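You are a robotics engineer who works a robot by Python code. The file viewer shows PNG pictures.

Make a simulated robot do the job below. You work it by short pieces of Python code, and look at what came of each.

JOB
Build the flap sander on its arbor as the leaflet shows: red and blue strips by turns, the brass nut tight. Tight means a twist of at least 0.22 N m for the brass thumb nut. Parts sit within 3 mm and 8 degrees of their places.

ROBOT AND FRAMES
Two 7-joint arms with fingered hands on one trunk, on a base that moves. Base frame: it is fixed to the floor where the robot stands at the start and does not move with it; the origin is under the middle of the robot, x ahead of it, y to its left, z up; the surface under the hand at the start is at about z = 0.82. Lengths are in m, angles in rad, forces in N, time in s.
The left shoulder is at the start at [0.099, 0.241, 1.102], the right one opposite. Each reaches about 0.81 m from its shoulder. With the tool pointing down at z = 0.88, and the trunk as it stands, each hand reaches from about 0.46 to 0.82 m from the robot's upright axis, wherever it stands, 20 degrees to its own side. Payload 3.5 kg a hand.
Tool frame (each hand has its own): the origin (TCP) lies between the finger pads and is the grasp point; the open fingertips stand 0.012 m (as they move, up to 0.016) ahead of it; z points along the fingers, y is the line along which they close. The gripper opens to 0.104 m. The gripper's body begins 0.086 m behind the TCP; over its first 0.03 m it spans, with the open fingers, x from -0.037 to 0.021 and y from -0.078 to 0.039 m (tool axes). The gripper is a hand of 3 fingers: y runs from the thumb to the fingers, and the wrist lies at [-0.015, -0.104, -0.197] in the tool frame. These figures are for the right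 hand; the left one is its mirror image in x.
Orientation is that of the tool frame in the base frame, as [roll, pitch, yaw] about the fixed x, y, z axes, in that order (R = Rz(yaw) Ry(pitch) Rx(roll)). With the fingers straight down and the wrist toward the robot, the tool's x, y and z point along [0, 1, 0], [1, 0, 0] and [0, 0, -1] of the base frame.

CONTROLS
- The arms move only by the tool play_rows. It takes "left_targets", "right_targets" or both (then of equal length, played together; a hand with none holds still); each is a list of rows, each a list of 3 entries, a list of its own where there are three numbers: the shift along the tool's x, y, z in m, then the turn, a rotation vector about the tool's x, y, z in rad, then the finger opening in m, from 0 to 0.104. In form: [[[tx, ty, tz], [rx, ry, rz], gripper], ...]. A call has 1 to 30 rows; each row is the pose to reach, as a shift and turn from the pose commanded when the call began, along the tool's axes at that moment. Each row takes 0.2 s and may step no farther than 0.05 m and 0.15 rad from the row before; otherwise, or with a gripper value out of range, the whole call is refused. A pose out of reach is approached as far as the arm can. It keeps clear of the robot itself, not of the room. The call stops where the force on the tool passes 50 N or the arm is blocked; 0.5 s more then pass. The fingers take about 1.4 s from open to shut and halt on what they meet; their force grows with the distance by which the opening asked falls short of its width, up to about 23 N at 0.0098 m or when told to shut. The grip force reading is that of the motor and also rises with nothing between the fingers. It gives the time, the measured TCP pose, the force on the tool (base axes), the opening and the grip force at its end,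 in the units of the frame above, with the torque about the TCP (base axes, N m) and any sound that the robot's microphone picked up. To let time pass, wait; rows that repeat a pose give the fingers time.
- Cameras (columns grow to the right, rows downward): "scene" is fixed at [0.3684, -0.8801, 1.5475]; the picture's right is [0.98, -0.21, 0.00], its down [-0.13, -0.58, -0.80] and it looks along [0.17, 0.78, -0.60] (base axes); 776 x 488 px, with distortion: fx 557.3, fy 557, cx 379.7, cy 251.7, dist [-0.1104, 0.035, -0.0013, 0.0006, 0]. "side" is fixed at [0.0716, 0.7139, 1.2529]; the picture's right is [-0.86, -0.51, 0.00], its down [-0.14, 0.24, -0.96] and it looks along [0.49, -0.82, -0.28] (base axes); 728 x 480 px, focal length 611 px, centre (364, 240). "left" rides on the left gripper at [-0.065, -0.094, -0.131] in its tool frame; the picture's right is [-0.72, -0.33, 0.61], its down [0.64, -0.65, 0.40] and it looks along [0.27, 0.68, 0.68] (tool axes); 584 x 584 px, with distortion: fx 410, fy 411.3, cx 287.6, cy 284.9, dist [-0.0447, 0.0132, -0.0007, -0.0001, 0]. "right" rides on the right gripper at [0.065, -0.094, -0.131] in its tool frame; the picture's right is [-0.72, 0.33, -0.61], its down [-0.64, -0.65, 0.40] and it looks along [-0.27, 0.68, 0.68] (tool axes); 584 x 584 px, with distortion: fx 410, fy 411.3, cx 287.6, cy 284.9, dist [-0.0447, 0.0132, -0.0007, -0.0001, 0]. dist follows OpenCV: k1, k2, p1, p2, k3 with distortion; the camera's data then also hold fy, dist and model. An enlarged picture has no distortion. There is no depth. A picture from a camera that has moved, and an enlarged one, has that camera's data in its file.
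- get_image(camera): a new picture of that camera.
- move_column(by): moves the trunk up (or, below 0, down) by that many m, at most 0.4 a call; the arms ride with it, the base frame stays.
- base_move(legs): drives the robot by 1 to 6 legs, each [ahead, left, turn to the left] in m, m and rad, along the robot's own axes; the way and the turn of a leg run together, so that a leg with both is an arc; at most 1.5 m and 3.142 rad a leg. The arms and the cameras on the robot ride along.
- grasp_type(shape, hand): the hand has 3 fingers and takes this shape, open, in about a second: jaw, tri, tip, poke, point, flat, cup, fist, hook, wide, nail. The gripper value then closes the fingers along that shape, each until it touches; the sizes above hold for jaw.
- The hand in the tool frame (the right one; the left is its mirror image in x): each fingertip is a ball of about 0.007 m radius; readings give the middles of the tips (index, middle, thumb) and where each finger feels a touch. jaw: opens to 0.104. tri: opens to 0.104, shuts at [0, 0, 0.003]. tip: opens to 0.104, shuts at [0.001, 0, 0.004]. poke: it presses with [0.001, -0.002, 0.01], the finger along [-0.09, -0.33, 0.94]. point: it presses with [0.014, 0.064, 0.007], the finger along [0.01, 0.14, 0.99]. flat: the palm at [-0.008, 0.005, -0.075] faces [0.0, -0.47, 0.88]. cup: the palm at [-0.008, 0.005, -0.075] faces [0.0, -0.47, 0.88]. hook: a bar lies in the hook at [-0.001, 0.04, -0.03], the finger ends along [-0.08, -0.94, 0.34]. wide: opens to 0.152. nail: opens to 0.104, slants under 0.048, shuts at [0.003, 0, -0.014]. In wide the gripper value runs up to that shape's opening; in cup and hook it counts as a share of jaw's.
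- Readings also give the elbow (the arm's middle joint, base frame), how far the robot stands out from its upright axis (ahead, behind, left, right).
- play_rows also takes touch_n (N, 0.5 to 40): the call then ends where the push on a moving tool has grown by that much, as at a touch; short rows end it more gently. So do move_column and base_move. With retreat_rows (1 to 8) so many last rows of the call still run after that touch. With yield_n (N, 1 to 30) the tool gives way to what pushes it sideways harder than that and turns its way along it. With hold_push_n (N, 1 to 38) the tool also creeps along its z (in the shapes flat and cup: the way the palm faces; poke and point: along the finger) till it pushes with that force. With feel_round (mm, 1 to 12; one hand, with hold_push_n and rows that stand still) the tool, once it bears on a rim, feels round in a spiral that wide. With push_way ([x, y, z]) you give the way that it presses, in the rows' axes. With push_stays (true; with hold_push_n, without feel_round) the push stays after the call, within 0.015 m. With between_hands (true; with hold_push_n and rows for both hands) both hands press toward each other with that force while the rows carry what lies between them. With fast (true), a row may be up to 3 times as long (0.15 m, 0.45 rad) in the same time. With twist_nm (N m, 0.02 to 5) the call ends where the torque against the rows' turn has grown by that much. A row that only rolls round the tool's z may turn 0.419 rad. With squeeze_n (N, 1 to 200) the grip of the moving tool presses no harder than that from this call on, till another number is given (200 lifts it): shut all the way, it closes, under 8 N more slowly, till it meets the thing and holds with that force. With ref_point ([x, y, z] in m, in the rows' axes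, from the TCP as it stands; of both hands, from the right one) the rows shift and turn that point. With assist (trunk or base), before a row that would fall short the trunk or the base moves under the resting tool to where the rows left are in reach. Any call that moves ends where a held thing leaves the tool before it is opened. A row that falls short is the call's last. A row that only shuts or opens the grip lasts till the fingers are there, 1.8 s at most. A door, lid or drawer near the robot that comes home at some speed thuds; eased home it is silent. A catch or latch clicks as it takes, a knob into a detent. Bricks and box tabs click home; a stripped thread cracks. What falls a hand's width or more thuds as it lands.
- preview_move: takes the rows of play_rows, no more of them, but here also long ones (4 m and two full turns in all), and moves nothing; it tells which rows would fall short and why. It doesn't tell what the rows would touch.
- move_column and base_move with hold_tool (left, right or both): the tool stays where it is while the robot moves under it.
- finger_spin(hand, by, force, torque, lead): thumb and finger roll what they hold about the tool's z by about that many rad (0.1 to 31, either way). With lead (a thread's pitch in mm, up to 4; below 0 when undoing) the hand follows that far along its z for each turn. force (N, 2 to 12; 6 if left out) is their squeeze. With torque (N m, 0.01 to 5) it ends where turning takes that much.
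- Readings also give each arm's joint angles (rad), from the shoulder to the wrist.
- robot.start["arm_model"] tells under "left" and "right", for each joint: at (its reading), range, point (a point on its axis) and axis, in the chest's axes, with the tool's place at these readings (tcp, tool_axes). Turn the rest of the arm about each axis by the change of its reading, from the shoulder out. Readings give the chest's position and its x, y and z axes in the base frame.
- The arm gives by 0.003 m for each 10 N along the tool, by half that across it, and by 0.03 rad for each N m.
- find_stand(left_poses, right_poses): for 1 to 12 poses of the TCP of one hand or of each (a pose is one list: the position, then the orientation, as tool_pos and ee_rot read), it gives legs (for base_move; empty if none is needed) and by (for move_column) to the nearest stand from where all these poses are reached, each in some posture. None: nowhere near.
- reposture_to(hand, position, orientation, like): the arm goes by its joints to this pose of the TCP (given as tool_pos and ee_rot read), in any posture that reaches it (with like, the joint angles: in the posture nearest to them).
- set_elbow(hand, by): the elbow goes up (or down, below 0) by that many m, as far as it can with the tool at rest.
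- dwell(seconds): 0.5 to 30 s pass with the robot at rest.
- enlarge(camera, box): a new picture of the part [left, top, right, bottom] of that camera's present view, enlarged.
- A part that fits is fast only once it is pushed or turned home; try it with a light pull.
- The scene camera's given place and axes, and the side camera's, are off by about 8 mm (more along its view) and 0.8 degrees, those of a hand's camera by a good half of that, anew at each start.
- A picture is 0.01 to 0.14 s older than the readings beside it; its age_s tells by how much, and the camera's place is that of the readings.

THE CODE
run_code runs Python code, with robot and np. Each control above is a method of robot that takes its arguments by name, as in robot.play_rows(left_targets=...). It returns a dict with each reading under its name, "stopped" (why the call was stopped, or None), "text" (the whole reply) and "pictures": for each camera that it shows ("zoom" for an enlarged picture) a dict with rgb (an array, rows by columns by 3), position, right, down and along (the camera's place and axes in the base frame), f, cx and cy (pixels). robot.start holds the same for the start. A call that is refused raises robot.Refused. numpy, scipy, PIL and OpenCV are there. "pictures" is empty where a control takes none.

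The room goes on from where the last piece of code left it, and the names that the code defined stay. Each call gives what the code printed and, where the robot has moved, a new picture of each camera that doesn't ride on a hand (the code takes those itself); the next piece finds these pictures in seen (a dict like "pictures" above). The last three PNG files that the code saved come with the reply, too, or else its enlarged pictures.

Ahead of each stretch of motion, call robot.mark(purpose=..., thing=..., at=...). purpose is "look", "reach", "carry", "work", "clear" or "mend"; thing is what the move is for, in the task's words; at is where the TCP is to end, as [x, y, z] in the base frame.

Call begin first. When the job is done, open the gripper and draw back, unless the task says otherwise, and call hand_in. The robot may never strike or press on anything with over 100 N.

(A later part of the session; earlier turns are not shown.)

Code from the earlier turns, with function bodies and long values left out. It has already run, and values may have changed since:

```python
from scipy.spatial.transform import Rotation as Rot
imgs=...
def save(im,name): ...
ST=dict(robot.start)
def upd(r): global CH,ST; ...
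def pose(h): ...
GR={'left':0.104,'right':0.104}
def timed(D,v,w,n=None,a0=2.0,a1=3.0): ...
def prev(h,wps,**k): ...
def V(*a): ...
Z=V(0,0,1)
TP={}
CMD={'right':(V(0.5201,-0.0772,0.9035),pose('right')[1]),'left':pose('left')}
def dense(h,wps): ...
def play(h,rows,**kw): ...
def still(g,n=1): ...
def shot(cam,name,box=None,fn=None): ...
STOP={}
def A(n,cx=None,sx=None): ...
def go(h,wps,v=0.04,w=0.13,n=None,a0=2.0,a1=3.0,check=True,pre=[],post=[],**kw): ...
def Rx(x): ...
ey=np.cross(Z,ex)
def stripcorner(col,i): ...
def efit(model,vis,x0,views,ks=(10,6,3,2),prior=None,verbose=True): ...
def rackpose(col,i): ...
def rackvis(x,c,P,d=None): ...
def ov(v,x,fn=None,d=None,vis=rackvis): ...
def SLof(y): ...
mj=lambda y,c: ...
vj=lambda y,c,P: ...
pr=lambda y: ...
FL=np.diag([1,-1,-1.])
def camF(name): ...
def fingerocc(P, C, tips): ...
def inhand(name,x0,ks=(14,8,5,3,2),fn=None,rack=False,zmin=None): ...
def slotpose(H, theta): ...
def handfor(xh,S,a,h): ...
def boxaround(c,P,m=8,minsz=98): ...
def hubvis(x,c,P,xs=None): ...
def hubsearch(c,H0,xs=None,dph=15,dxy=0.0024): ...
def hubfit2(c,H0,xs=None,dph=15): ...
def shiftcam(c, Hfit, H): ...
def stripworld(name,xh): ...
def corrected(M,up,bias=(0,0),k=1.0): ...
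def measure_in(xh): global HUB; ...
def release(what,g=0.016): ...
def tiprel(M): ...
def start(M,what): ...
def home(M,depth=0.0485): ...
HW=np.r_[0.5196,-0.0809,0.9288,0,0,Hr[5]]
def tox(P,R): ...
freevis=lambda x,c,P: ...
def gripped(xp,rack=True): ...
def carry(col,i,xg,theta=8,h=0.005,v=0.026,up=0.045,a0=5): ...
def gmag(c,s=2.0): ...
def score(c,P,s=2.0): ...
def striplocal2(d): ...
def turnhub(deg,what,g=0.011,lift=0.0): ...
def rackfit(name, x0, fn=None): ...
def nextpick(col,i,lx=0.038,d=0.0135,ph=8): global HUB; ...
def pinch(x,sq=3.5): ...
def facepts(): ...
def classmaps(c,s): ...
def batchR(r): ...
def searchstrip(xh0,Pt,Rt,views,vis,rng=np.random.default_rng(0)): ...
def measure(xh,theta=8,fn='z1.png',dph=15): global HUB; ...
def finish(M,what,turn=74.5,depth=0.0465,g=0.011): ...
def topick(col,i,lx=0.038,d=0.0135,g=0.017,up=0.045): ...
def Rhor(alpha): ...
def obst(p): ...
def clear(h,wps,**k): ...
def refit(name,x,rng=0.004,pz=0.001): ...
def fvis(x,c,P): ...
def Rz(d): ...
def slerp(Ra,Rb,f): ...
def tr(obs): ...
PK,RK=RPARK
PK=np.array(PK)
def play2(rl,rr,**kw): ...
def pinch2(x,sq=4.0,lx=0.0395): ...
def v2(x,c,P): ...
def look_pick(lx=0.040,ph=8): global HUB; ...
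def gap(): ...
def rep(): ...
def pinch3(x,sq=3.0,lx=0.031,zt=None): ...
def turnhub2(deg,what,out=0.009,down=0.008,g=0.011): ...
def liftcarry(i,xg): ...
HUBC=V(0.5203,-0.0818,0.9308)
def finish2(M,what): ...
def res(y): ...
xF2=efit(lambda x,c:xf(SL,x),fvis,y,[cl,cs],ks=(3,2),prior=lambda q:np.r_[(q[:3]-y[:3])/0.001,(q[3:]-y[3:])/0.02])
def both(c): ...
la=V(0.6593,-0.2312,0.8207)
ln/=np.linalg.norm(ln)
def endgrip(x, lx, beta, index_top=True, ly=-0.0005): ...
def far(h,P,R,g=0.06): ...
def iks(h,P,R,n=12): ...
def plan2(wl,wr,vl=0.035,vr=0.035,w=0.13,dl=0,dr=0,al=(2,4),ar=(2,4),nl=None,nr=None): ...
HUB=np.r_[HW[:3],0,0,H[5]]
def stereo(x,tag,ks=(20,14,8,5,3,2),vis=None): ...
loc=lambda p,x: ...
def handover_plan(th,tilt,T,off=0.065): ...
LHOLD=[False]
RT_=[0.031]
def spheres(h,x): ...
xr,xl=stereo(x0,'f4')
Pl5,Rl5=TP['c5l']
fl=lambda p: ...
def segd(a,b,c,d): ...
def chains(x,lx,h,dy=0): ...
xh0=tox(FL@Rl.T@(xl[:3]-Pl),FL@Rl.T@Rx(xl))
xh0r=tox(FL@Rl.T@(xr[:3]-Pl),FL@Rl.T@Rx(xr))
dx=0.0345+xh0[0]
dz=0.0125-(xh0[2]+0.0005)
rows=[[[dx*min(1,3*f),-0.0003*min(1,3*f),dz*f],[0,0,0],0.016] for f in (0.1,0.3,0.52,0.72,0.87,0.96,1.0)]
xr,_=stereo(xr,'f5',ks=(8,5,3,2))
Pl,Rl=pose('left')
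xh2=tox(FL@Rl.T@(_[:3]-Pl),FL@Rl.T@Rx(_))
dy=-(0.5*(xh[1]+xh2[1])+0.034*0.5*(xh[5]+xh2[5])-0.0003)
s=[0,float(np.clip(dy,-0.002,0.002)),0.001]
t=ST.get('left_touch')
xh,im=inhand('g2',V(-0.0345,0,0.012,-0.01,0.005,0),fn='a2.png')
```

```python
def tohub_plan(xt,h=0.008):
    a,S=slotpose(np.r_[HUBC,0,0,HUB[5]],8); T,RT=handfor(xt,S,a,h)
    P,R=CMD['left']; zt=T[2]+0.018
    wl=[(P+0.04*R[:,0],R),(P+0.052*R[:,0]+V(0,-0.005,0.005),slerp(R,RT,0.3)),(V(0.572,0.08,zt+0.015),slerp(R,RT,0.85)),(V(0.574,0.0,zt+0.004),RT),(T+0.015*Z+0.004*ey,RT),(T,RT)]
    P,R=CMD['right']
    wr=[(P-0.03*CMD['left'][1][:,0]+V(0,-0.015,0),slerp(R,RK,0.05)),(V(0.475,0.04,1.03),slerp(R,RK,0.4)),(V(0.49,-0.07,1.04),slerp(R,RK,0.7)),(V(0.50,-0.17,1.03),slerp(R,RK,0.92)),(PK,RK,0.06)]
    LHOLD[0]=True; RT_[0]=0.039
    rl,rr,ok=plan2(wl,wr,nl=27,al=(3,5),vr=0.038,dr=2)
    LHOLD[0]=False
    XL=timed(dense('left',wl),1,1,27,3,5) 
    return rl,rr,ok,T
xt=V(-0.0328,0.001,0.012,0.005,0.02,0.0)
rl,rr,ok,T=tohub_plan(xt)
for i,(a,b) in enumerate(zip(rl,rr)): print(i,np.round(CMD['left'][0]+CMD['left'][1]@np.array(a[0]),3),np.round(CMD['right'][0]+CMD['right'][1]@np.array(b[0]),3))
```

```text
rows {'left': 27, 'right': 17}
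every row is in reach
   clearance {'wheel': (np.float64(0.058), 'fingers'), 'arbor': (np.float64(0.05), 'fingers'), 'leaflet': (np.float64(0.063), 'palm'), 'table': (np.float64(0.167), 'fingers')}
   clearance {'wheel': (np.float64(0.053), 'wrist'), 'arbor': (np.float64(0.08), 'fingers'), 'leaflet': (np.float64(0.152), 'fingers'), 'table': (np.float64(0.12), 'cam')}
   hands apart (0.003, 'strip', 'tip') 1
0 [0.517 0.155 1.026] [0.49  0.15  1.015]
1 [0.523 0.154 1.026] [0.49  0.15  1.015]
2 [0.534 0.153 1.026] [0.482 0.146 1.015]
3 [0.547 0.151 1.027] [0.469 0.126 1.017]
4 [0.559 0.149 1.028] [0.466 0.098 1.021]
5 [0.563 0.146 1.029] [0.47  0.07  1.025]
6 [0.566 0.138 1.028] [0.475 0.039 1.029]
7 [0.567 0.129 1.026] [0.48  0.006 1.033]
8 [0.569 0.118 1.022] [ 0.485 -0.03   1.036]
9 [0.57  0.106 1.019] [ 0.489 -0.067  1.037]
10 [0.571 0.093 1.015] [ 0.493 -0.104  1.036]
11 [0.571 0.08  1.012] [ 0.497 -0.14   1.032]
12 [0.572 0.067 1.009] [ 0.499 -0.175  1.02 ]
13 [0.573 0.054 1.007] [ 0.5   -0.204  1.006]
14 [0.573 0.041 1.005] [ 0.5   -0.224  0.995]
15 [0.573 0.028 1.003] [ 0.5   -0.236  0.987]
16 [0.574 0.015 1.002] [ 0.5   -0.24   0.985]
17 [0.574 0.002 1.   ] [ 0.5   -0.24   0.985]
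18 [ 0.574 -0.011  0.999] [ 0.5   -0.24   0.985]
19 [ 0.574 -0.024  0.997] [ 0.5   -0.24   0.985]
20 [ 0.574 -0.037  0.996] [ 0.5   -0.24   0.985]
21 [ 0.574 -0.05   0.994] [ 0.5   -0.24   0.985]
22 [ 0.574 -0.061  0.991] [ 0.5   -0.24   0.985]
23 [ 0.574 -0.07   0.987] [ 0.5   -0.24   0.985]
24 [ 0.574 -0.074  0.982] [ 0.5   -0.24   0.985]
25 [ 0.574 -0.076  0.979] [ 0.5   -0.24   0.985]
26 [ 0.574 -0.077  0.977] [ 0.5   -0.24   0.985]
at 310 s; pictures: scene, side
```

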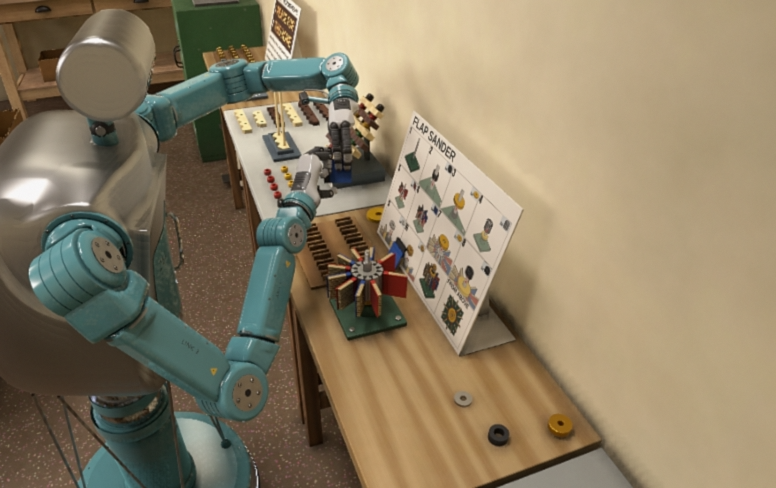

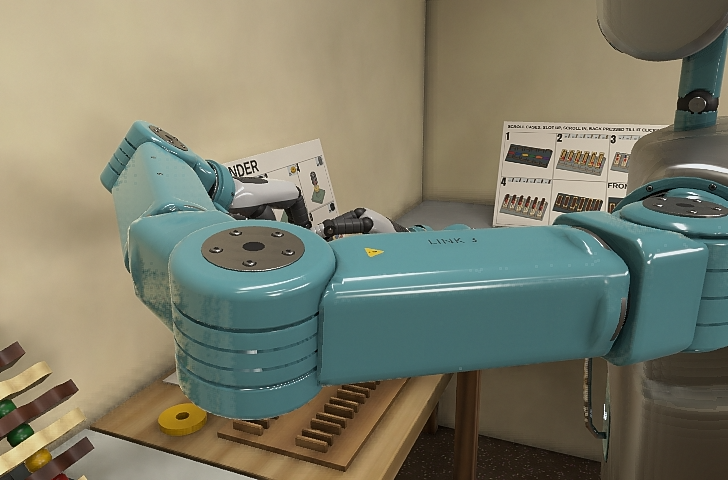

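```python
rr=[rr[0]]+rr[:-1]
t=robot.preview_move(left_targets=rl,right_targets=rr)['text']; assert 'every row is in reach' in t,t
robot.mark(purpose='carry',thing='blue strip 2',at=(T-0.04*Z).tolist())
r=play2(rl,rr); rep(); assert not r['stopped']
print(ST['right_joint angles'])
M=measure(xt,dph=3)
```

```text
left t 316.0 P [ 0.5705 -0.076   0.9764] psi -83.13 z [ 0.0177 -0.0045 -0.9998] F [0.3, -0.7, -0.3] M [0.01, -0.05, -0.01] w 0.0032 gf 3.2 stop: None
   read-cmd mm [-3.6  0.6 -1. ] mrad [-1.9  2.8  4.1] sound []
right t 316.0 P [ 0.4995 -0.2397  0.9842] psi 40.00 z [ 0.001  -0.0018 -1.    ] F [-0.4, -0.3, 0.4] M [-0.03, 0.01, 0.01] w 0.0609 gf 0.1 stop: None
   read-cmd mm [-0.5  0.3 -0.8] mrad [-1.8 -1.   0.1] sound []
   gap 20.1 [[-0.0064, 0.0081, 0.0033], [0.0109, 0.0081, 0.0039], [0.0, -0.012, 0.0032]] [[-0.0053, 0.0017, 0.0042], [0.0111, 0.0021, 0.0038], [-0.0001, -0.0059, 0.0028]]
[1.103, 0.843, -0.363, 2.059, 1.306, -1.691, 0.131]
   fit {'n': 266, 'vis': 300, 'good': 266, 'med': 0.09}
   fit {'n': 178, 'vis': 294, 'good': 178, 'med': 0.42}
   stereo {'n': 168, 'vis': 308, 'good': 162, 'med': 0.17} tries 1 hub phase 7.46
   TIP [-1.29  1.1   9.76] ROT [ 1.51 -0.77 -0.09] in hand [-34.2   0.8  12.7] [1.9 0.3 0.6] hub in cmd [520.8 -82.  929.8]
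at 316 s; pictures: scene, side, z1.png
```

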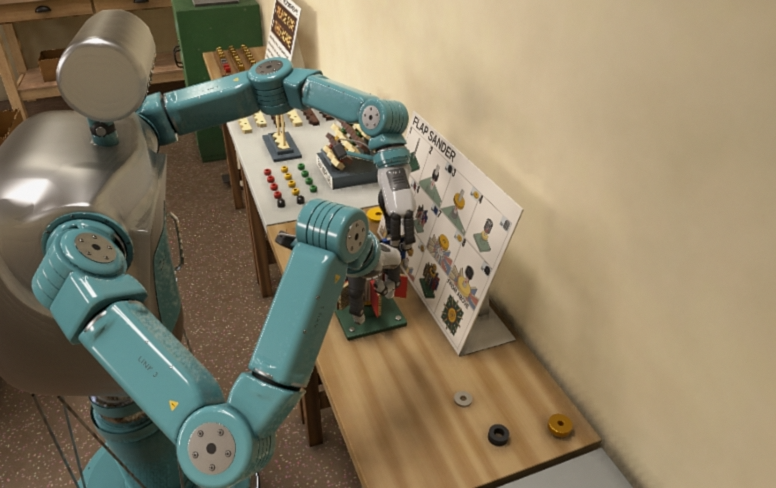

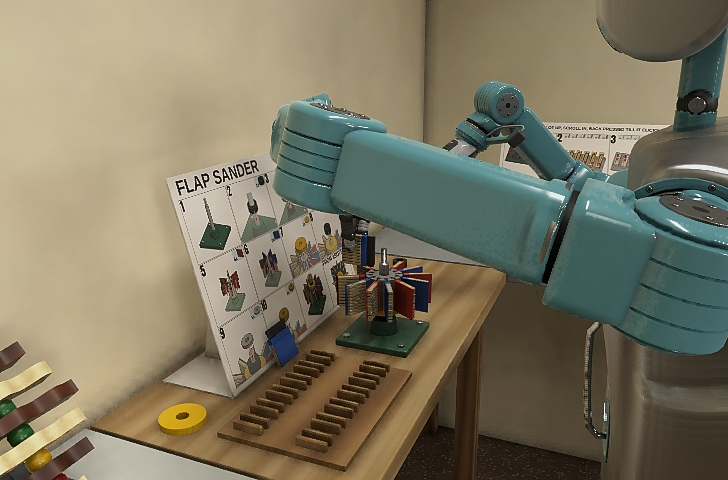

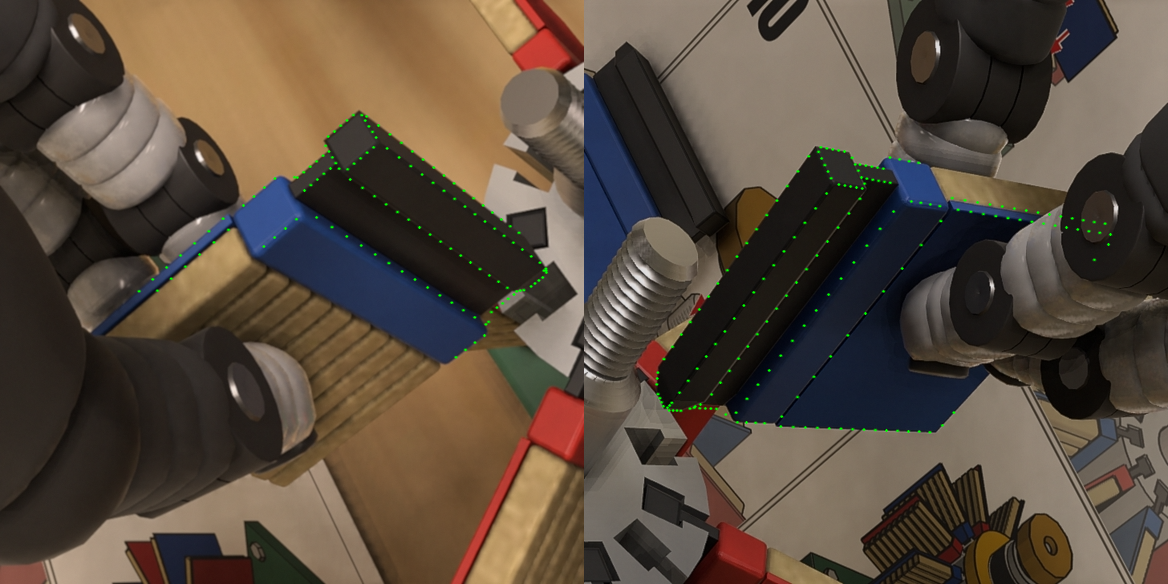

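```python
M=finish2(M,'blue strip 2')
```

```text
left t 317.7 P [ 0.5741 -0.0761  0.9554] psi -83.03 z [ 0.0147 -0.021  -0.9997] F [0.1, 0.4, -0.5] M [-0.01, -0.03, 0.01] w 0.0032 gf 3.1 stop: None
   read-cmd mm [-1.7  0.5 -1.4] mrad [ 3.9 -2.   4.6] sound []
   fit {'n': 248, 'vis': 276, 'good': 248, 'med': 0.08}
   fit {'n': 166, 'vis': 279, 'good': 164, 'med': 0.39}
   stereo {'n': 114, 'vis': 235, 'good': 111, 'med': 0.24} tries 1 hub phase 7.55
   TIP [ -0.04   0.42 -10.14] ROT [0.33 0.56 0.16] in hand [-34.    0.7  13.2] [1.6 1.2 0.9] hub in cmd [520.6 -82.7 929.8]
left t 319.3 P [ 0.5743 -0.0744  0.9305] psi -83.03 z [ 0.0147 -0.021  -0.9997] F [0.1, -1.0, -0.9] M [0.0, -0.03, 0.02] w 0.0032 gf 3.6 stop: None
   read-cmd mm [-1.4  2.6 -3.4] mrad [6.  3.3 6.1] sound []
   [[-0.0064, 0.0081, 0.0033], [0.0109, 0.0081, 0.0039], [0.0, -0.012, 0.0032]] [[-0.0061, 0.0016, 0.0033], [0.0105, 0.002, 0.004], [0.0002, -0.0058, 0.0036]]
left t 320.3 P [ 0.5743 -0.0745  0.9306] psi -83.03 z [ 0.0147 -0.021  -0.9997] F [0.2, -0.3, 0.3] M [0.0, -0.01, 0.0] w 0.0105 gf 0.0 stop: None
   read-cmd mm [-1.4  2.5 -3.3] mrad [6.  3.3 6.1] sound []
   gap 27.9 [[-0.0064, 0.0115, 0.0043], [0.0106, 0.013, 0.0036], [0.0003, -0.0158, 0.0031]] None
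at 320 s; pictures: scene, side, z1.png, z2.png, z3.png
```

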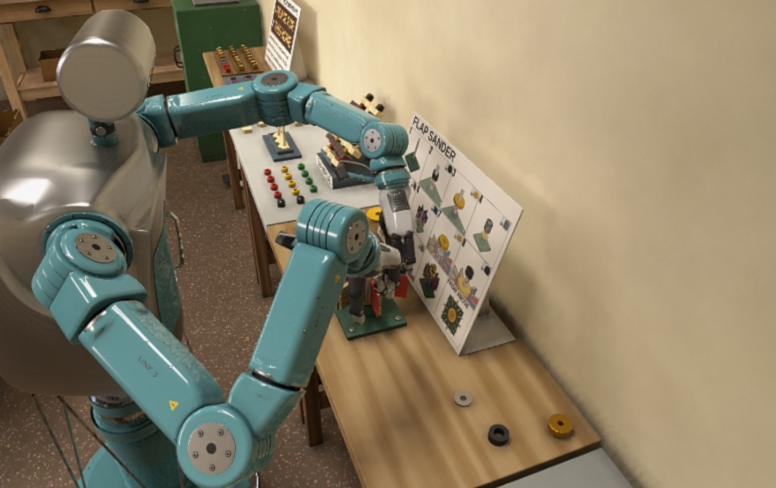

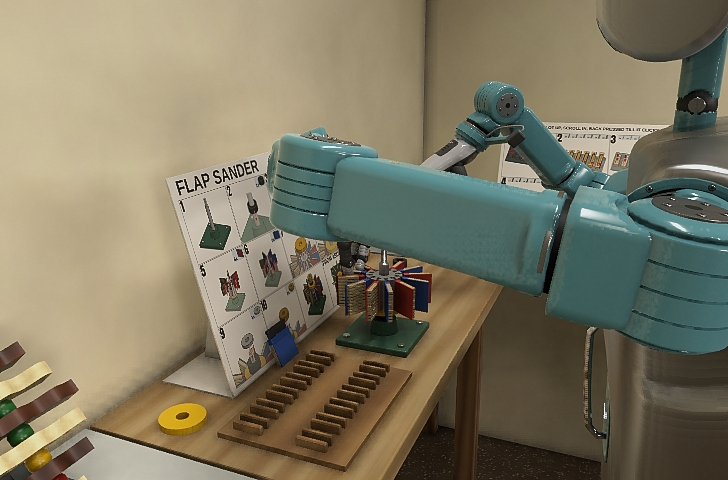

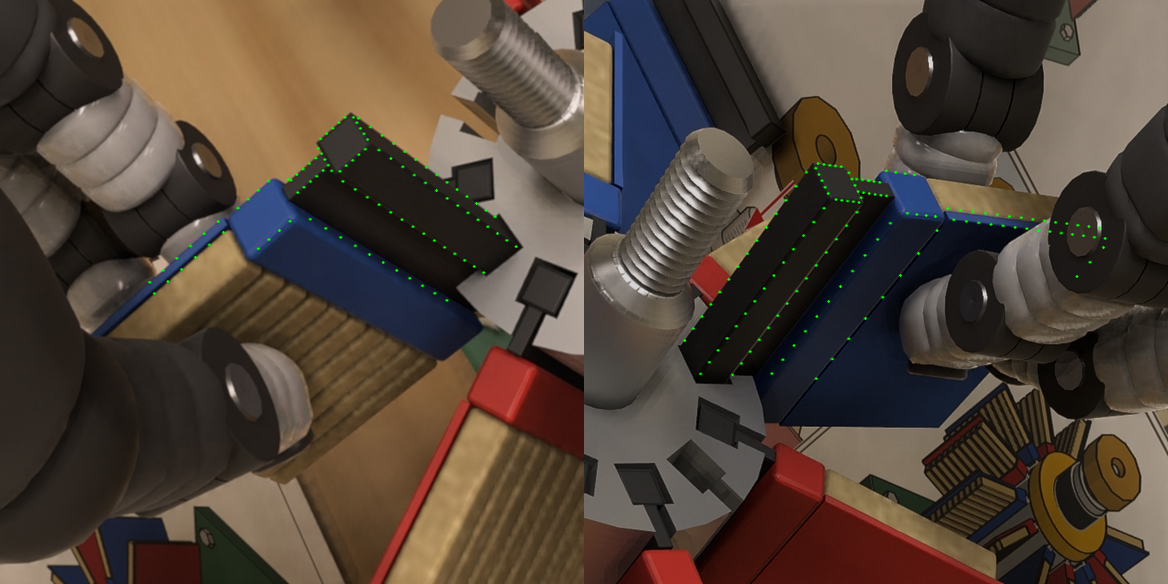

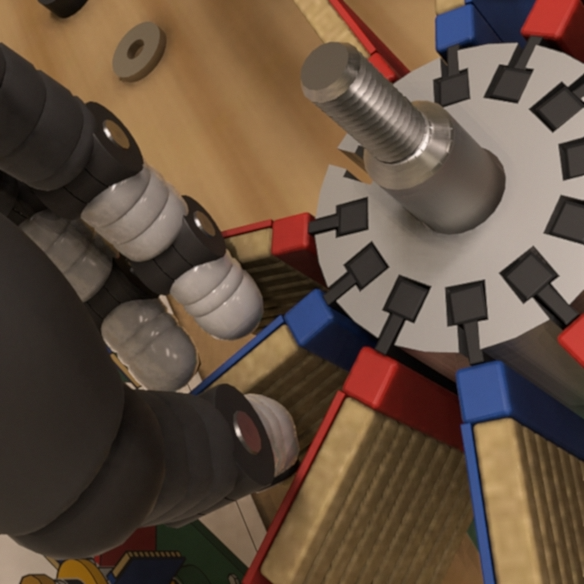

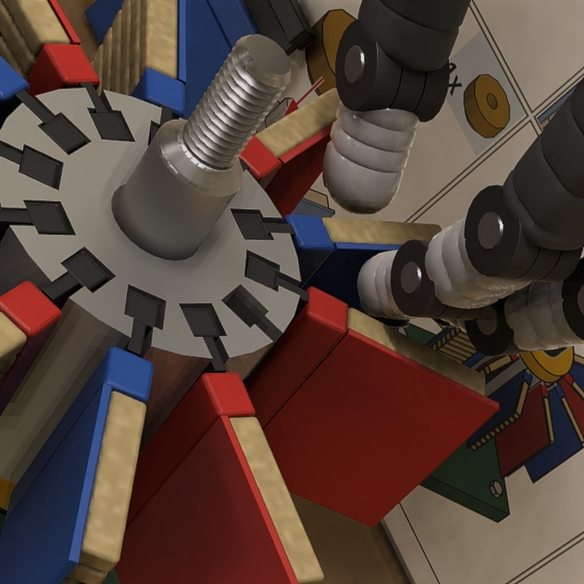

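```python
turnhub2(73.6-np.degrees(HUB[5]),'hub turned to the last slot',out=0.0055,down=0.006)
def flatpose(C,psi,slope=0):
    z=V(np.cos(np.radians(psi)),np.sin(np.radians(psi)),0); y=-Z; R=np.c_[np.cross(y,z),y,z]@Rz(slope)
    return tox(C-R@V(0.022,0,-0.025),R)
WL=V(0.015,-0.104,-0.197); CL=V(-0.065,-0.094,-0.131)
for be in (45,55,65):
    P,R=endgrip(xF2,0.025,be,True,ly=-0.0015); print('pick',be,P,'cam',np.round(P+R@CL,3))
    for o in iks('left',P,R,3)[:1]: print('    L',round(o[0],2),np.round(o[1],2),np.round(o[2],2))
for C in (V(0.47,0.14,0.844),V(0.53,0.17,0.844)):
  for psi in (30,50,70,98):
    x=flatpose(C,psi); P,R=endgrip(x,0.025,60,True); print(C,psi,'Lcam',np.round(P+R@CL,3))
    for o in iks('left',P,R,5)[:1]: print('    L',round(o[0],2),np.round(o[1],2),np.round(o[2],2))
    P,R=endgrip(x,0.015,60,True)
    for o in iks('right',P,R,5)[:1]: print('    R',round(o[0],2),np.round(o[1],2),np.round(o[2],2),'cam',np.round(P+R@V(0.065,-0.094,-0.131),3))
```

```text
left t 323.4 P [ 0.5388 -0.0214  0.9263] psi -17.20 z [ 0.0341 -0.0001 -0.9994] F [-0.6, -0.1, 0.3] M [0.01, 0.0, -0.01] w 0.0093 gf 0.2 stop: None
   read-cmd mm [-0.5  1.1 -1.6] mrad [-5.4 -2.1  2.1] sound []
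   gap 26.2 [[-0.007, 0.0121, 0.0046], [0.0106, 0.013, 0.0036], [0.0006, -0.0138, 0.0028]] None
pick 45 [0.6107 0.0642 0.8517] cam [0.489 0.145 0.946]
    L 0.7 [ 1.85  0.56 -1.87  1.59  1.56 -0.55 -0.52] [0.37 0.38 1.11]
pick 55 [0.6101 0.0641 0.8514] cam [0.474 0.142 0.925]
    L 0.28 [ 2.11  0.46 -2.28  1.73  0.88 -0.25  0.27] [0.37 0.36 1.17]
pick 65 [0.6097 0.064  0.851 ] cam [0.462 0.141 0.902]
    L 0.45 [ 1.95  0.56 -2.11  1.84  0.45 -0.47  0.43] [0.37 0.38 1.13]
[0.47  0.14  0.844] 30 Lcam [0.385 0.1   0.993]
    L 0.06 [ 0.31  0.13 -0.31  2.46 -0.07 -1.72  1.03] [0.15 0.27 0.81]
    R 0.04 [ 1.62 -0.37 -1.7   1.41  0.65 -1.71  1.07] [ 0.37 -0.11  1.05] cam [0.323 0.206 0.928]
[0.47  0.14  0.844] 50 Lcam [0.403 0.073 0.993]
    L 0.03 [ 1.86  0.6  -2.05  2.41  0.61 -1.71  2.97] [0.36 0.39 1.11]
    R 0.21 [ 1.49 -0.19 -1.59  1.65  0.47 -1.6   0.75] [ 0.38 -0.16  1.02] cam [0.31  0.152 0.928]
[0.47  0.14  0.844] 70 Lcam [0.43  0.054 0.993]
    R 0.36 [ 1.34 -0.04 -1.45  1.79  0.43 -1.42  0.33] [ 0.37 -0.2   0.98] cam [0.315 0.096 0.928]
[0.47  0.14  0.844] 98 Lcam [0.475 0.046 0.993]
    L 0.11 [ 1.94  0.19 -2.04  1.99  1.35 -1.9  -2.6 ] [0.4  0.27 1.14]
    R 0.54 [ 1.47  0.14 -1.51  1.82  0.81 -0.98 -0.11] [ 0.39 -0.26  1.01] cam [0.354 0.029 0.928]
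[0.53  0.17  0.844] 30 Lcam [0.445 0.13  0.993]
    L 0.26 [ 0.43  0.06 -0.14  2.26  0.02 -1.65  0.87] [0.19 0.25 0.81]
[0.53  0.17  0.844] 50 Lcam [0.463 0.103 0.993]
    L 0.22 [ 1.91  0.71 -2.06  2.24  0.6  -1.49  2.79] [0.34 0.42 1.12]
    R 0.11 [ 1.52 -0.29 -1.56  1.31  0.51 -1.4   0.61] [ 0.37 -0.13  1.03] cam [0.37  0.182 0.928]
[0.53  0.17  0.844] 70 Lcam [0.49  0.084 0.993]
    L 0.0 [ 1.77  0.56 -1.89  2.13  0.75 -1.82  3.  ] [0.37 0.38 1.09]
    R 0.27 [ 1.64 -0.13 -1.67  1.48  0.68 -1.09  0.44] [ 0.39 -0.17  1.06] cam [0.375 0.126 0.928]
[0.53  0.17  0.844] 98 Lcam [0.535 0.076 0.993]
    L 0.18 [ 1.96  0.27 -2.08  1.85  1.25 -1.82 -2.82] [0.4  0.3  1.14]
    R 0.42 [ 1.51  0.02 -1.49  1.49  0.97 -0.86 -0.33] [ 0.39 -0.22  1.02] cam [0.414 0.059 0.928]
at 323 s; pictures: scene, side
```

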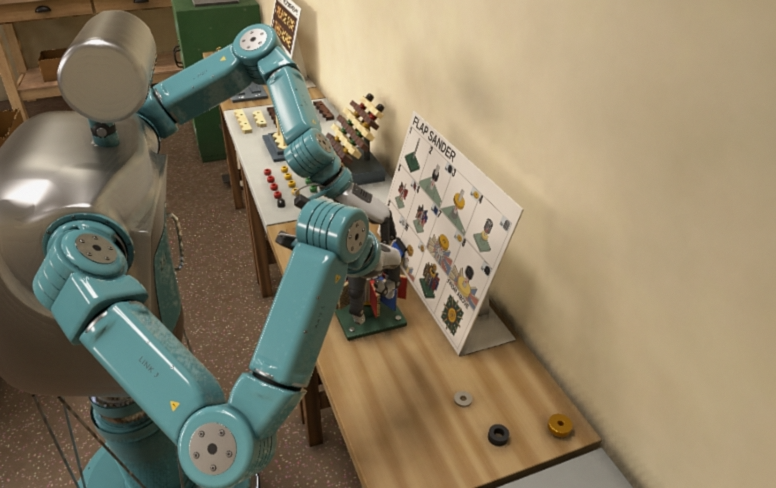

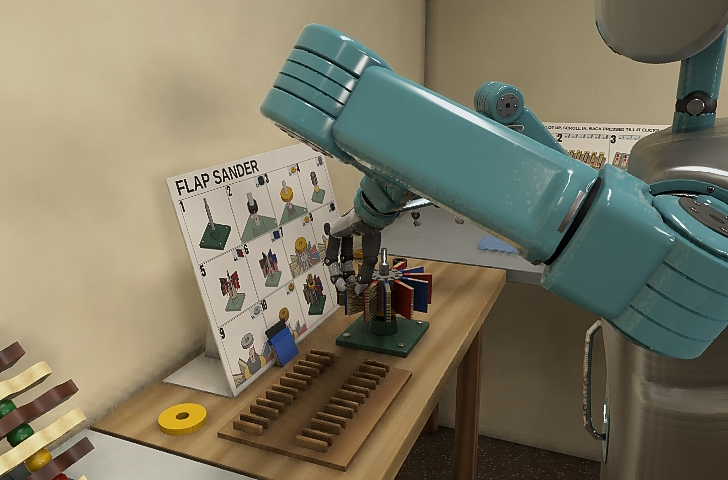

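```python
def edgegrip(x,lz=-0.024,tilt=15,ly=-0.0015):
    # right hand: thumb on the outer edge, index on the bead, palm on the cloth side, leaning toward the bottom end by tilt
    Rs=Rx(x); y=-Rs[:,0]; t=np.radians(tilt); z=np.cos(t)*Rs[:,1]+np.sin(t)*Rs[:,2]
    R=np.c_[np.cross(y,z),y,z]; return x[:3]+Rs@V(0.026,ly,lz)-0.0035*z,R
for C in (V(0.462,0.12,0.844),V(0.535,0.16,0.844)):
  for psi in (-82,-37,8):
    x=flatpose(C,psi); P,R=endgrip(x,0.028,48,True); print(C,psi,'Lcam',np.round(P+R@CL,3),'Lwrist',np.round(P+R@WL,3))
    for o in iks('left',P,R,5)[:1]: print('    L',round(o[0],2),np.round(o[1],2),np.round(o[2],2))
    P,R=edgegrip(x,tilt=10)
    for o in iks('right',P,R,5)[:1]: print('    R',round(o[0],2),np.round(o[1],2),np.round(o[2],2),'cam',np.round(P+R@V(0.065,-0.094,-0.131),3))
for th,tl,O in ((-5,25,V(0.46,0.16,1.06)),(-25,25,V(0.46,0.16,1.06)),(-40,20,V(0.47,0.15,1.06)),(-25,35,V(0.46,0.17,1.03))):
    Rs=Rz(th)@Rot.from_rotvec([-np.radians(tl),0,0]).as_matrix(); x=tox(O,Rs); P,R=edgegrip(x,tilt=10); print('handover',th,tl,'wrist',np.round(P+R@V(-0.015,-0.104,-0.197),3),'cam',np.round(P+R@V(0.065,-0.094,-0.131),3))
    for o in iks('right',P,R,5)[:1]: print('    R',round(o[0],2),np.round(o[1],2),np.round(o[2],2))
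    for o in iks('left',O+Rs@V(0.032,0,-0.0125),Rs@FL,3)[:1]: print('    L',round(o[0],2),np.round(o[1],2),np.round(o[2],2))
c=A('f1r')
print([np.round(stripcorner('red',i),4) for i in range(6)])
```

```text
[0.462 0.12  0.844] -82 Lcam [0.484 0.218 0.988] Lwrist [0.585 0.242 0.983]
    L 0.54 [ 1.43  0.61 -1.36  1.27  2.23 -1.47 -0.62] [0.35 0.39 1.02]
    R 0.19 [ 1.77 -0.21 -1.75  1.59  0.92 -1.63  1.64] [ 0.39 -0.15  1.09] cam [0.353 0.192 0.967]
[0.462 0.12  0.844] -37 Lcam [0.408 0.205 0.988] Lwrist [0.463 0.294 0.983]
    L 0.62 [ 1.25  1.02 -1.29  1.89  1.91 -0.73  0.13] [0.26 0.48 1.02]
    R 0.47 [ 1.56  0.07 -1.55  1.8   0.77 -1.29  0.8 ] [ 0.39 -0.23  1.04] cam [0.334 0.094 0.967]
[0.462 0.12  0.844] 8 Lcam [0.364 0.142 0.988] Lwrist [0.34  0.243 0.983]
    L 0.13 [ 0.22 -0.18  0.11  2.39  0.42 -1.62  0.41] [0.13 0.19 0.81]
    R 0.55 [ 1.45  0.15 -1.36  1.62  1.29 -1.08 -0.37] [ 0.39 -0.26  1.01] cam [0.39  0.011 0.967]
[0.535 0.16  0.844] -82 Lcam [0.557 0.258 0.988] Lwrist [0.658 0.282 0.983]
    L 0.28 [ 1.59  0.34 -1.6   0.56  2.42 -1.73 -0.98] [0.39 0.31 1.04]
    R 0.05 [ 1.59 -0.35 -1.54  1.11  0.69 -1.56  1.27] [ 0.37 -0.11  1.05] cam [0.426 0.232 0.967]
[0.535 0.16  0.844] -37 Lcam [0.481 0.245 0.988] Lwrist [0.536 0.334 0.983]
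    L 0.9 [ 1.17  0.87 -1.03  1.51  1.97 -1.01 -0.09] [0.28 0.45 0.99]
    R 0.32 [ 1.6  -0.08 -1.53  1.37  0.88 -1.11  0.58] [ 0.39 -0.19  1.05] cam [0.407 0.134 0.967]
[0.535 0.16  0.844] 8 Lcam [0.437 0.182 0.988] Lwrist [0.413 0.283 0.983]
    L 0.41 [ 1.45  1.12 -1.59  2.11  0.6  -0.57  1.83] [0.25 0.5  1.05]
    R 0.32 [ 1.5  -0.08 -1.32  1.11  1.44 -1.06 -0.69] [ 0.39 -0.19  1.03] cam [0.463 0.051 0.967]
handover -5 25 wrist [ 0.572 -0.052  1.105] cam [ 0.566 -0.008  1.011]
    R 0.6 [ 1.82  0.2  -1.61  1.22 -0.18  1.14  0.23] [ 0.4  -0.27  1.11]
    L 0.59 [ 1.51  0.88 -0.89  1.64  2.27 -1.35 -0.88] [0.31 0.46 1.06]
handover -25 25 wrist [ 0.493 -0.077  1.105] cam [ 0.502 -0.034  1.011]
    R 0.55 [ 1.18  0.15 -0.75  1.7   1.74 -1.11 -2.05] [ 0.36 -0.27  0.95]
    L 0.4 [ 1.68  0.72 -1.11  1.37  2.46 -1.61 -1.18] [0.34 0.42 1.09]
handover -40 20 wrist [ 0.438 -0.09   1.088] cam [ 0.463 -0.045  0.997]
    R 0.55 [ 1.15  0.31 -0.88  1.96  1.43 -0.77 -1.75] [ 0.35 -0.31  0.94]
    L 0.16 [ 1.77  0.52 -1.16  1.15  2.43 -1.85 -1.33] [0.37 0.37 1.11]
handover -25 35 wrist [ 0.497 -0.057  1.11 ] cam [ 0.499 -0.03   1.009]
    R 0.54 [ 1.26  0.14 -0.84  1.64  1.72 -1.16 -1.94] [ 0.37 -0.26  0.97]
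    L 0.34 [ 1.5   0.74 -1.01  1.33  2.52 -1.61 -1.28] [0.33 0.43 1.05]
[array([0.488 , 0.0397, 0.8787]), array([0.4828, 0.0762, 0.8787]), array([0.4776, 0.1126, 0.8787]), array([0.4723, 0.149 , 0.8787]), array([0.4671, 0.1855, 0.8787]), array([0.4619, 0.2219, 0.8787])]
at 323 s; pictures: none, as the robot has not moved
```

```python
la2=la+0.0063*ln
PG,RG=endgrip(xF2,0.028,48,True,ly=-0.003); P,R=CMD['left']
S=PG-0.105*RG[:,2]+V(0,0.008,0.012)
wl=[(P+0.05*Z,R,0.011),(V(0.545,0.035,0.985),slerp(R,RG,0.5),0.03),(S,RG,0.055)]
prev('left',wl,v=0.035); clear('left',wl); print(S,'open index',S+RG@V(0,0.066,0.0))
robot.mark(purpose='mend',thing='fallen blue strip, leaning',at=PG.tolist())
go('left',wl,v=0.035,a0=2,a1=3)
shot('right','Hph2',[105,85,245,225]); STOP['Hph2']=('r',67.3)
H=hubfit2(A('Hph2'),np.r_[0.5202,-0.0812,0.9287,0,0,np.radians(8)]); HUB=np.r_[HW[:3],0,0,H[5]]; print(np.degrees(H[5]))
r=upd(robot.grasp_type(shape='tip',hand='left')); GR['left']=0.104; print(ST['left_fingertips'],ST['left_width'],ST['left_tool_pos'])
xr,xl=stereo(xF2,'h1'); save(imgs['h1l'][1]['rgb'],'a2.png')
```

```text
13 rows
every row is in reach
left fingertips at the last pose, as now bent (base frame): [[0.558, 0.055, 0.947], [0.574, 0.057, 0.955], [0.56, 0.083, 0.951]]
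   clearance {'wheel': (np.float64(0.012), 'fingers'), 'arbor': (np.float64(0.044), 'knuckles'), 'leaflet': (np.float64(0.071), 'fingers'), 'table': (np.float64(0.121), 'fingers')}
[0.5625 0.0673 0.956 ] open index [0.5709 0.0018 0.9569]
left t 326.4 P [0.5617 0.0681 0.9537] psi -82.64 z [ 0.4353  0.0402 -0.8994] F [-0.3, 1.1, -0.1] M [0.0, -0.02, -0.04] w 0.053 gf 0.1 stop: None
   read-cmd mm [-0.8  0.8 -2.3] mrad [-3.7 -2.6  1.5] sound []
   fit {'n': 268, 'vis': 301, 'good': 268, 'med': 0.11}
5.71355274158512
[[-0.0003, 0.056, 0.003], [0.0103, -0.0037, -0.0441], [-0.0003, -0.0585, 0.0007]] 0.093 [0.5615, 0.0679, 0.9538]
   fit {'n': 91, 'vis': 188, 'good': 80, 'med': 0.3}
   right [0.6266 0.0411 0.873 ] [ 0.7 -0.1  1.6] [0.5 2.4 0.3]
   fit {'n': 72, 'vis': 169, 'good': 70, 'med': 0.24}
   left [0.6264 0.0413 0.8722] [0.5 0.1 0.9] [ 0.8 -0.2 -1.3]
at 328 s; pictures: scene, side, a1.png, a2.png
```

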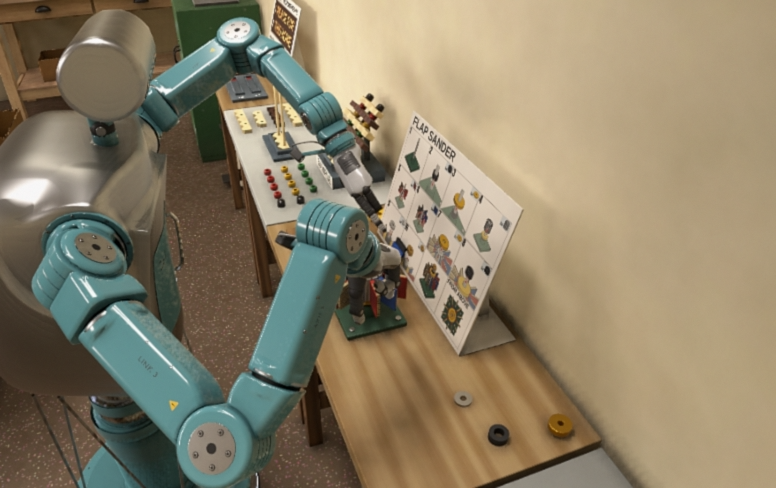

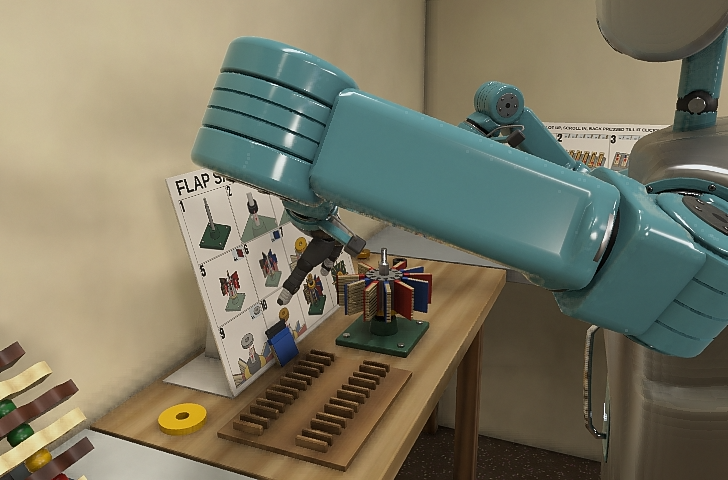

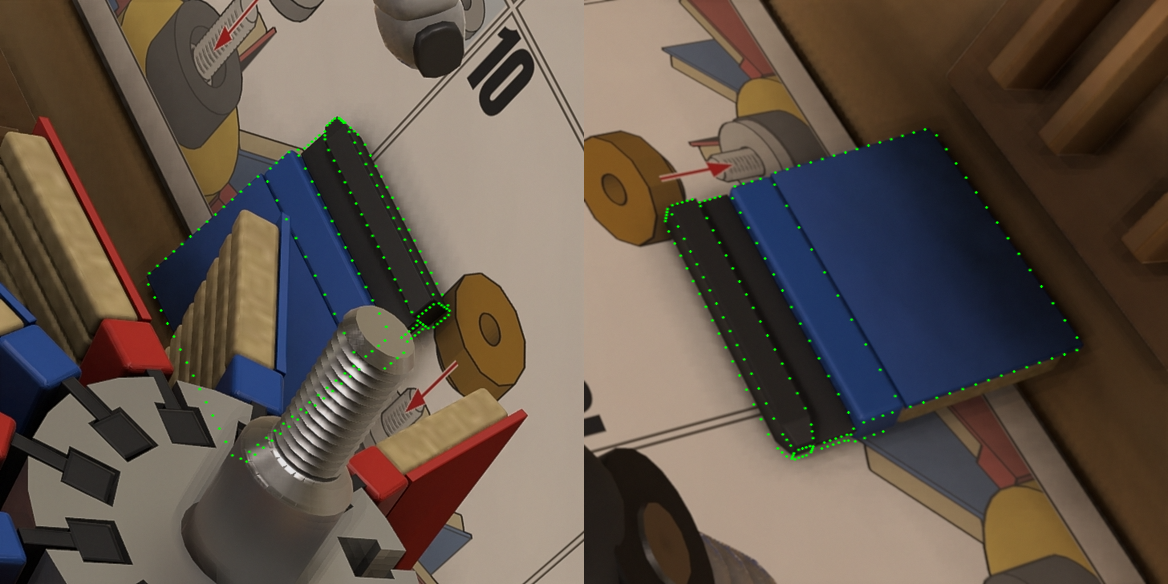

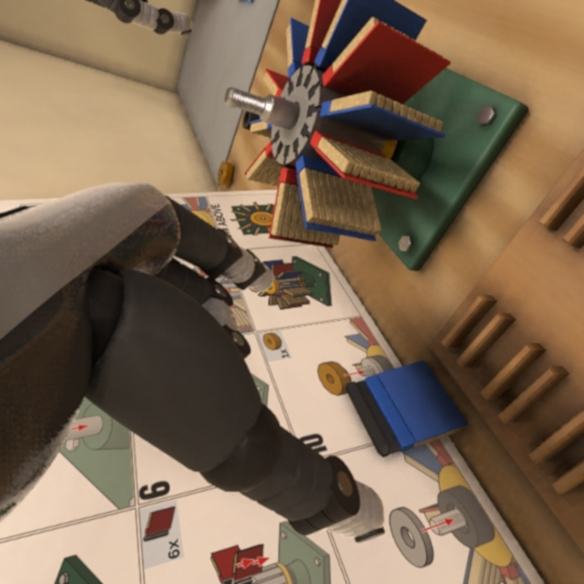

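```python
xx=xl.copy(); xx[3:]=(xl[3:]+xF2[3:])/2
PG,RG=endgrip(xx,0.028,48,True,ly=-0.003); Pl,Rl=pose('left'); bias=Pl-CMD['left'][0]; bias=0.5*bias+0.5*V(-0.0017,0.001,-0.0024)
T=PG-bias-0.005*RG[:,2]
go('left',[(T-0.055*RG[:,2],RG,0.062),(T-0.02*RG[:,2],RG,0.058),(T,RG,0.058)],v=0.022,a0=2,a1=4)
print(ST['left_fingertips'],ST.get('left_touch'))
xr,xl=stereo(xx,'h2',ks=(10,8,5,3,2)); Pl,Rl=pose('left')
for t in ST['left_fingertips']: print(loc(Pl+Rl@np.array(t),xl),loc(Pl+Rl@np.array(t),xr))
shot('side','h2s',[245,295,325,375],'a2.png')
```

```text
left t 331.9 P [0.606  0.0643 0.8559] psi -82.63 z [ 0.4275  0.0507 -0.9026] F [-0.6, -0.4, -0.4] M [0.02, -0.02, -0.01] w 0.0556 gf 0.0 stop: None
   read-cmd mm [-1.5  1.3 -1.5] mrad [ 2.5 -4.5  3.3] sound []
[[-0.0001, 0.0324, 0.0038], [0.0083, -0.0039, -0.0481], [0.0002, -0.0367, 0.0026]] None
   fit {'n': 58, 'vis': 188, 'good': 50, 'med': 0.35}
   right [0.6259 0.0416 0.873 ] [-0.5  0.3  0.7] [-0.   1.6  1.8]
   fit {'n': 44, 'vis': 172, 'good': 43, 'med': 0.15}
   left [0.6259 0.041  0.8725] [-0.4 -0.3  0.3] [-0.6 -0.4  0.5]
[24.3 -6.5  6.5] [24.7 -6.6  7. ]
[-17.3 -39.6 -29. ] [-16.8 -38.6 -29.5]
[ 22.6  -8.  -62.5] [ 23.4  -6.3 -62.1]
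at 332 s; pictures: scene, side, a1.png, a2.png
```

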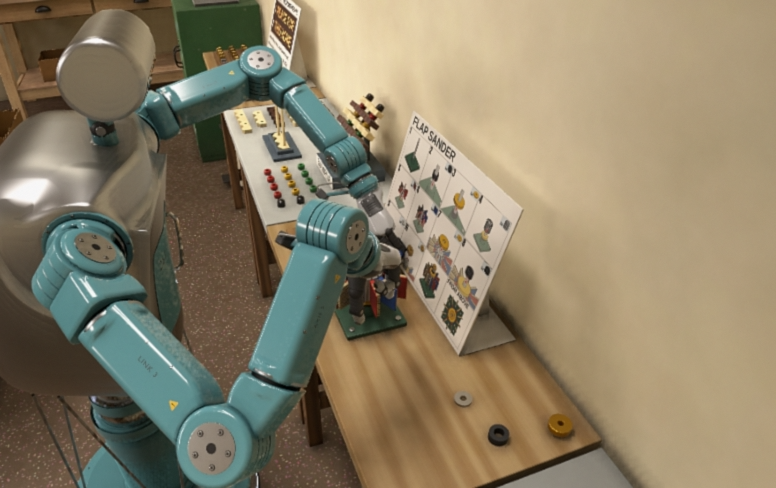

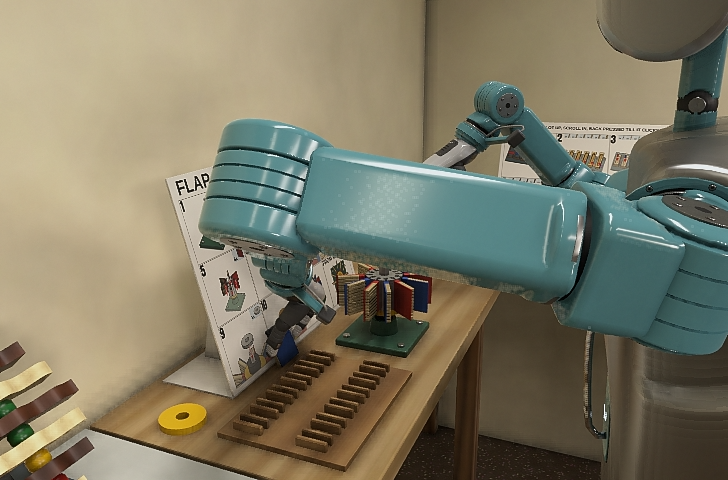

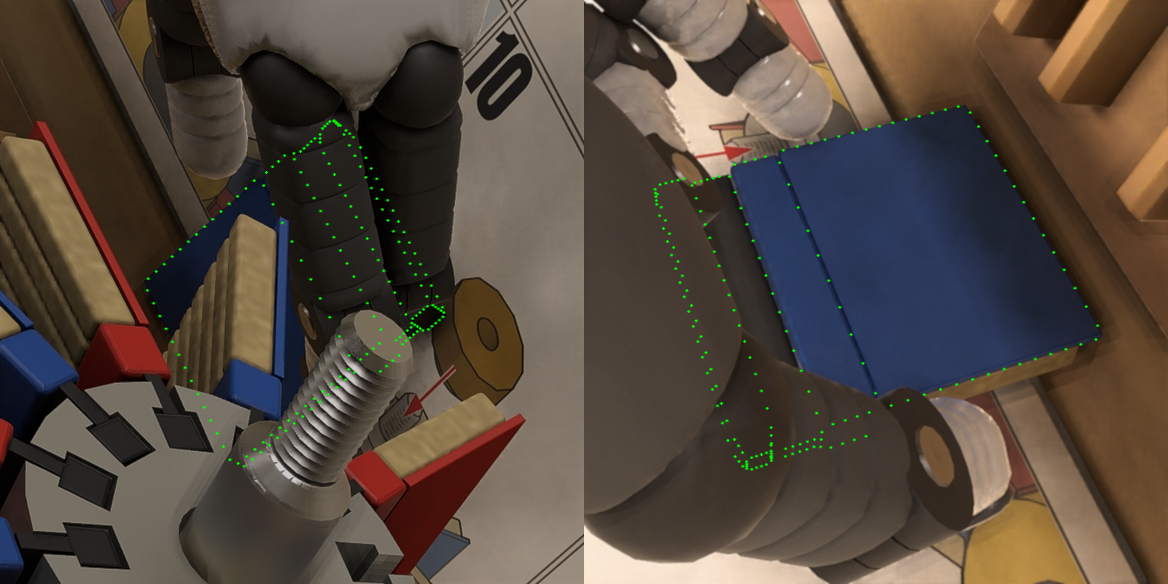

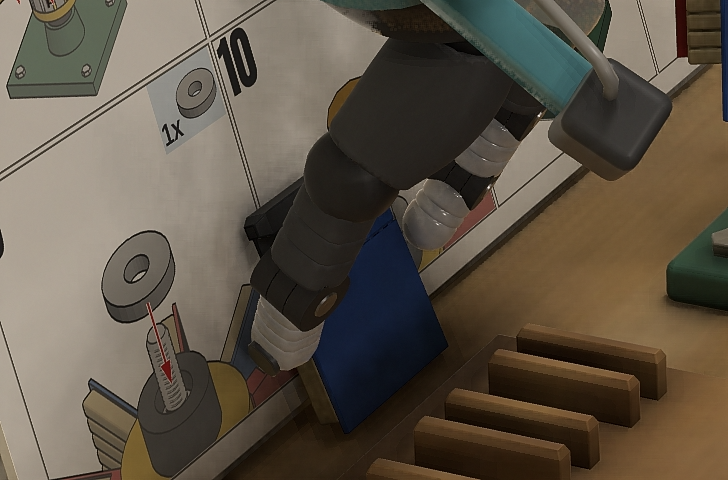

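```python
r=play('left',[[[0,0.0022,0.001],[0,0,0],0.058],[[0,0.0025,0.0035],[0,0,0],0.058],[[0,0.0025,0.0055],[0,0,0],0.058]],touch_n=2)
print(ST['left_fingertips'],ST.get('left_touch'))
xr,xl=stereo(xl,'h3',ks=(8,5,3,2)); Pl,Rl=pose('left')
for t in ST['left_fingertips']: print(loc(Pl+Rl@np.array(t),xl),loc(Pl+Rl@np.array(t),xr))
shot('side','h3s',[245,295,325,375],'a2.png')
```

```text
left t 332.8 P [0.6091 0.0622 0.8493] psi -82.66 z [ 0.4265  0.0511 -0.903 ] F [1.2, 0.4, 0.0] M [0.03, 0.0, -0.02] w 0.0581 gf 0.0 stop: None
   read-cmd mm [-1.1  1.4 -3.1] mrad [ 3.3 -3.4  2.8] sound []
[[0.0005, 0.0359, 0.0036], [0.0083, -0.0039, -0.0481], [-0.0004, -0.0374, 0.0036]] None
   fit {'n': 55, 'vis': 188, 'good': 46, 'med': 0.45}
   right [0.6252 0.0405 0.8718] [-0.7 -0.5 -0.7] [2.3 0.4 0.2]
   fit {'n': 39, 'vis': 172, 'good': 39, 'med': 0.13}
   left [0.6255 0.042  0.8712] [-0.5  0.9 -1.3] [ 0.   0.  -0.1]
[27.5 -1.3 13.4] [27.4 -1.  13. ]
[-13.5 -34.6 -25.6] [-12.3 -33.5 -28.1]
[ 27.4  -2.7 -59.9] [ 30.   -1.1 -60.3]
at 333 s; pictures: scene, side, a1.png, a2.png
```

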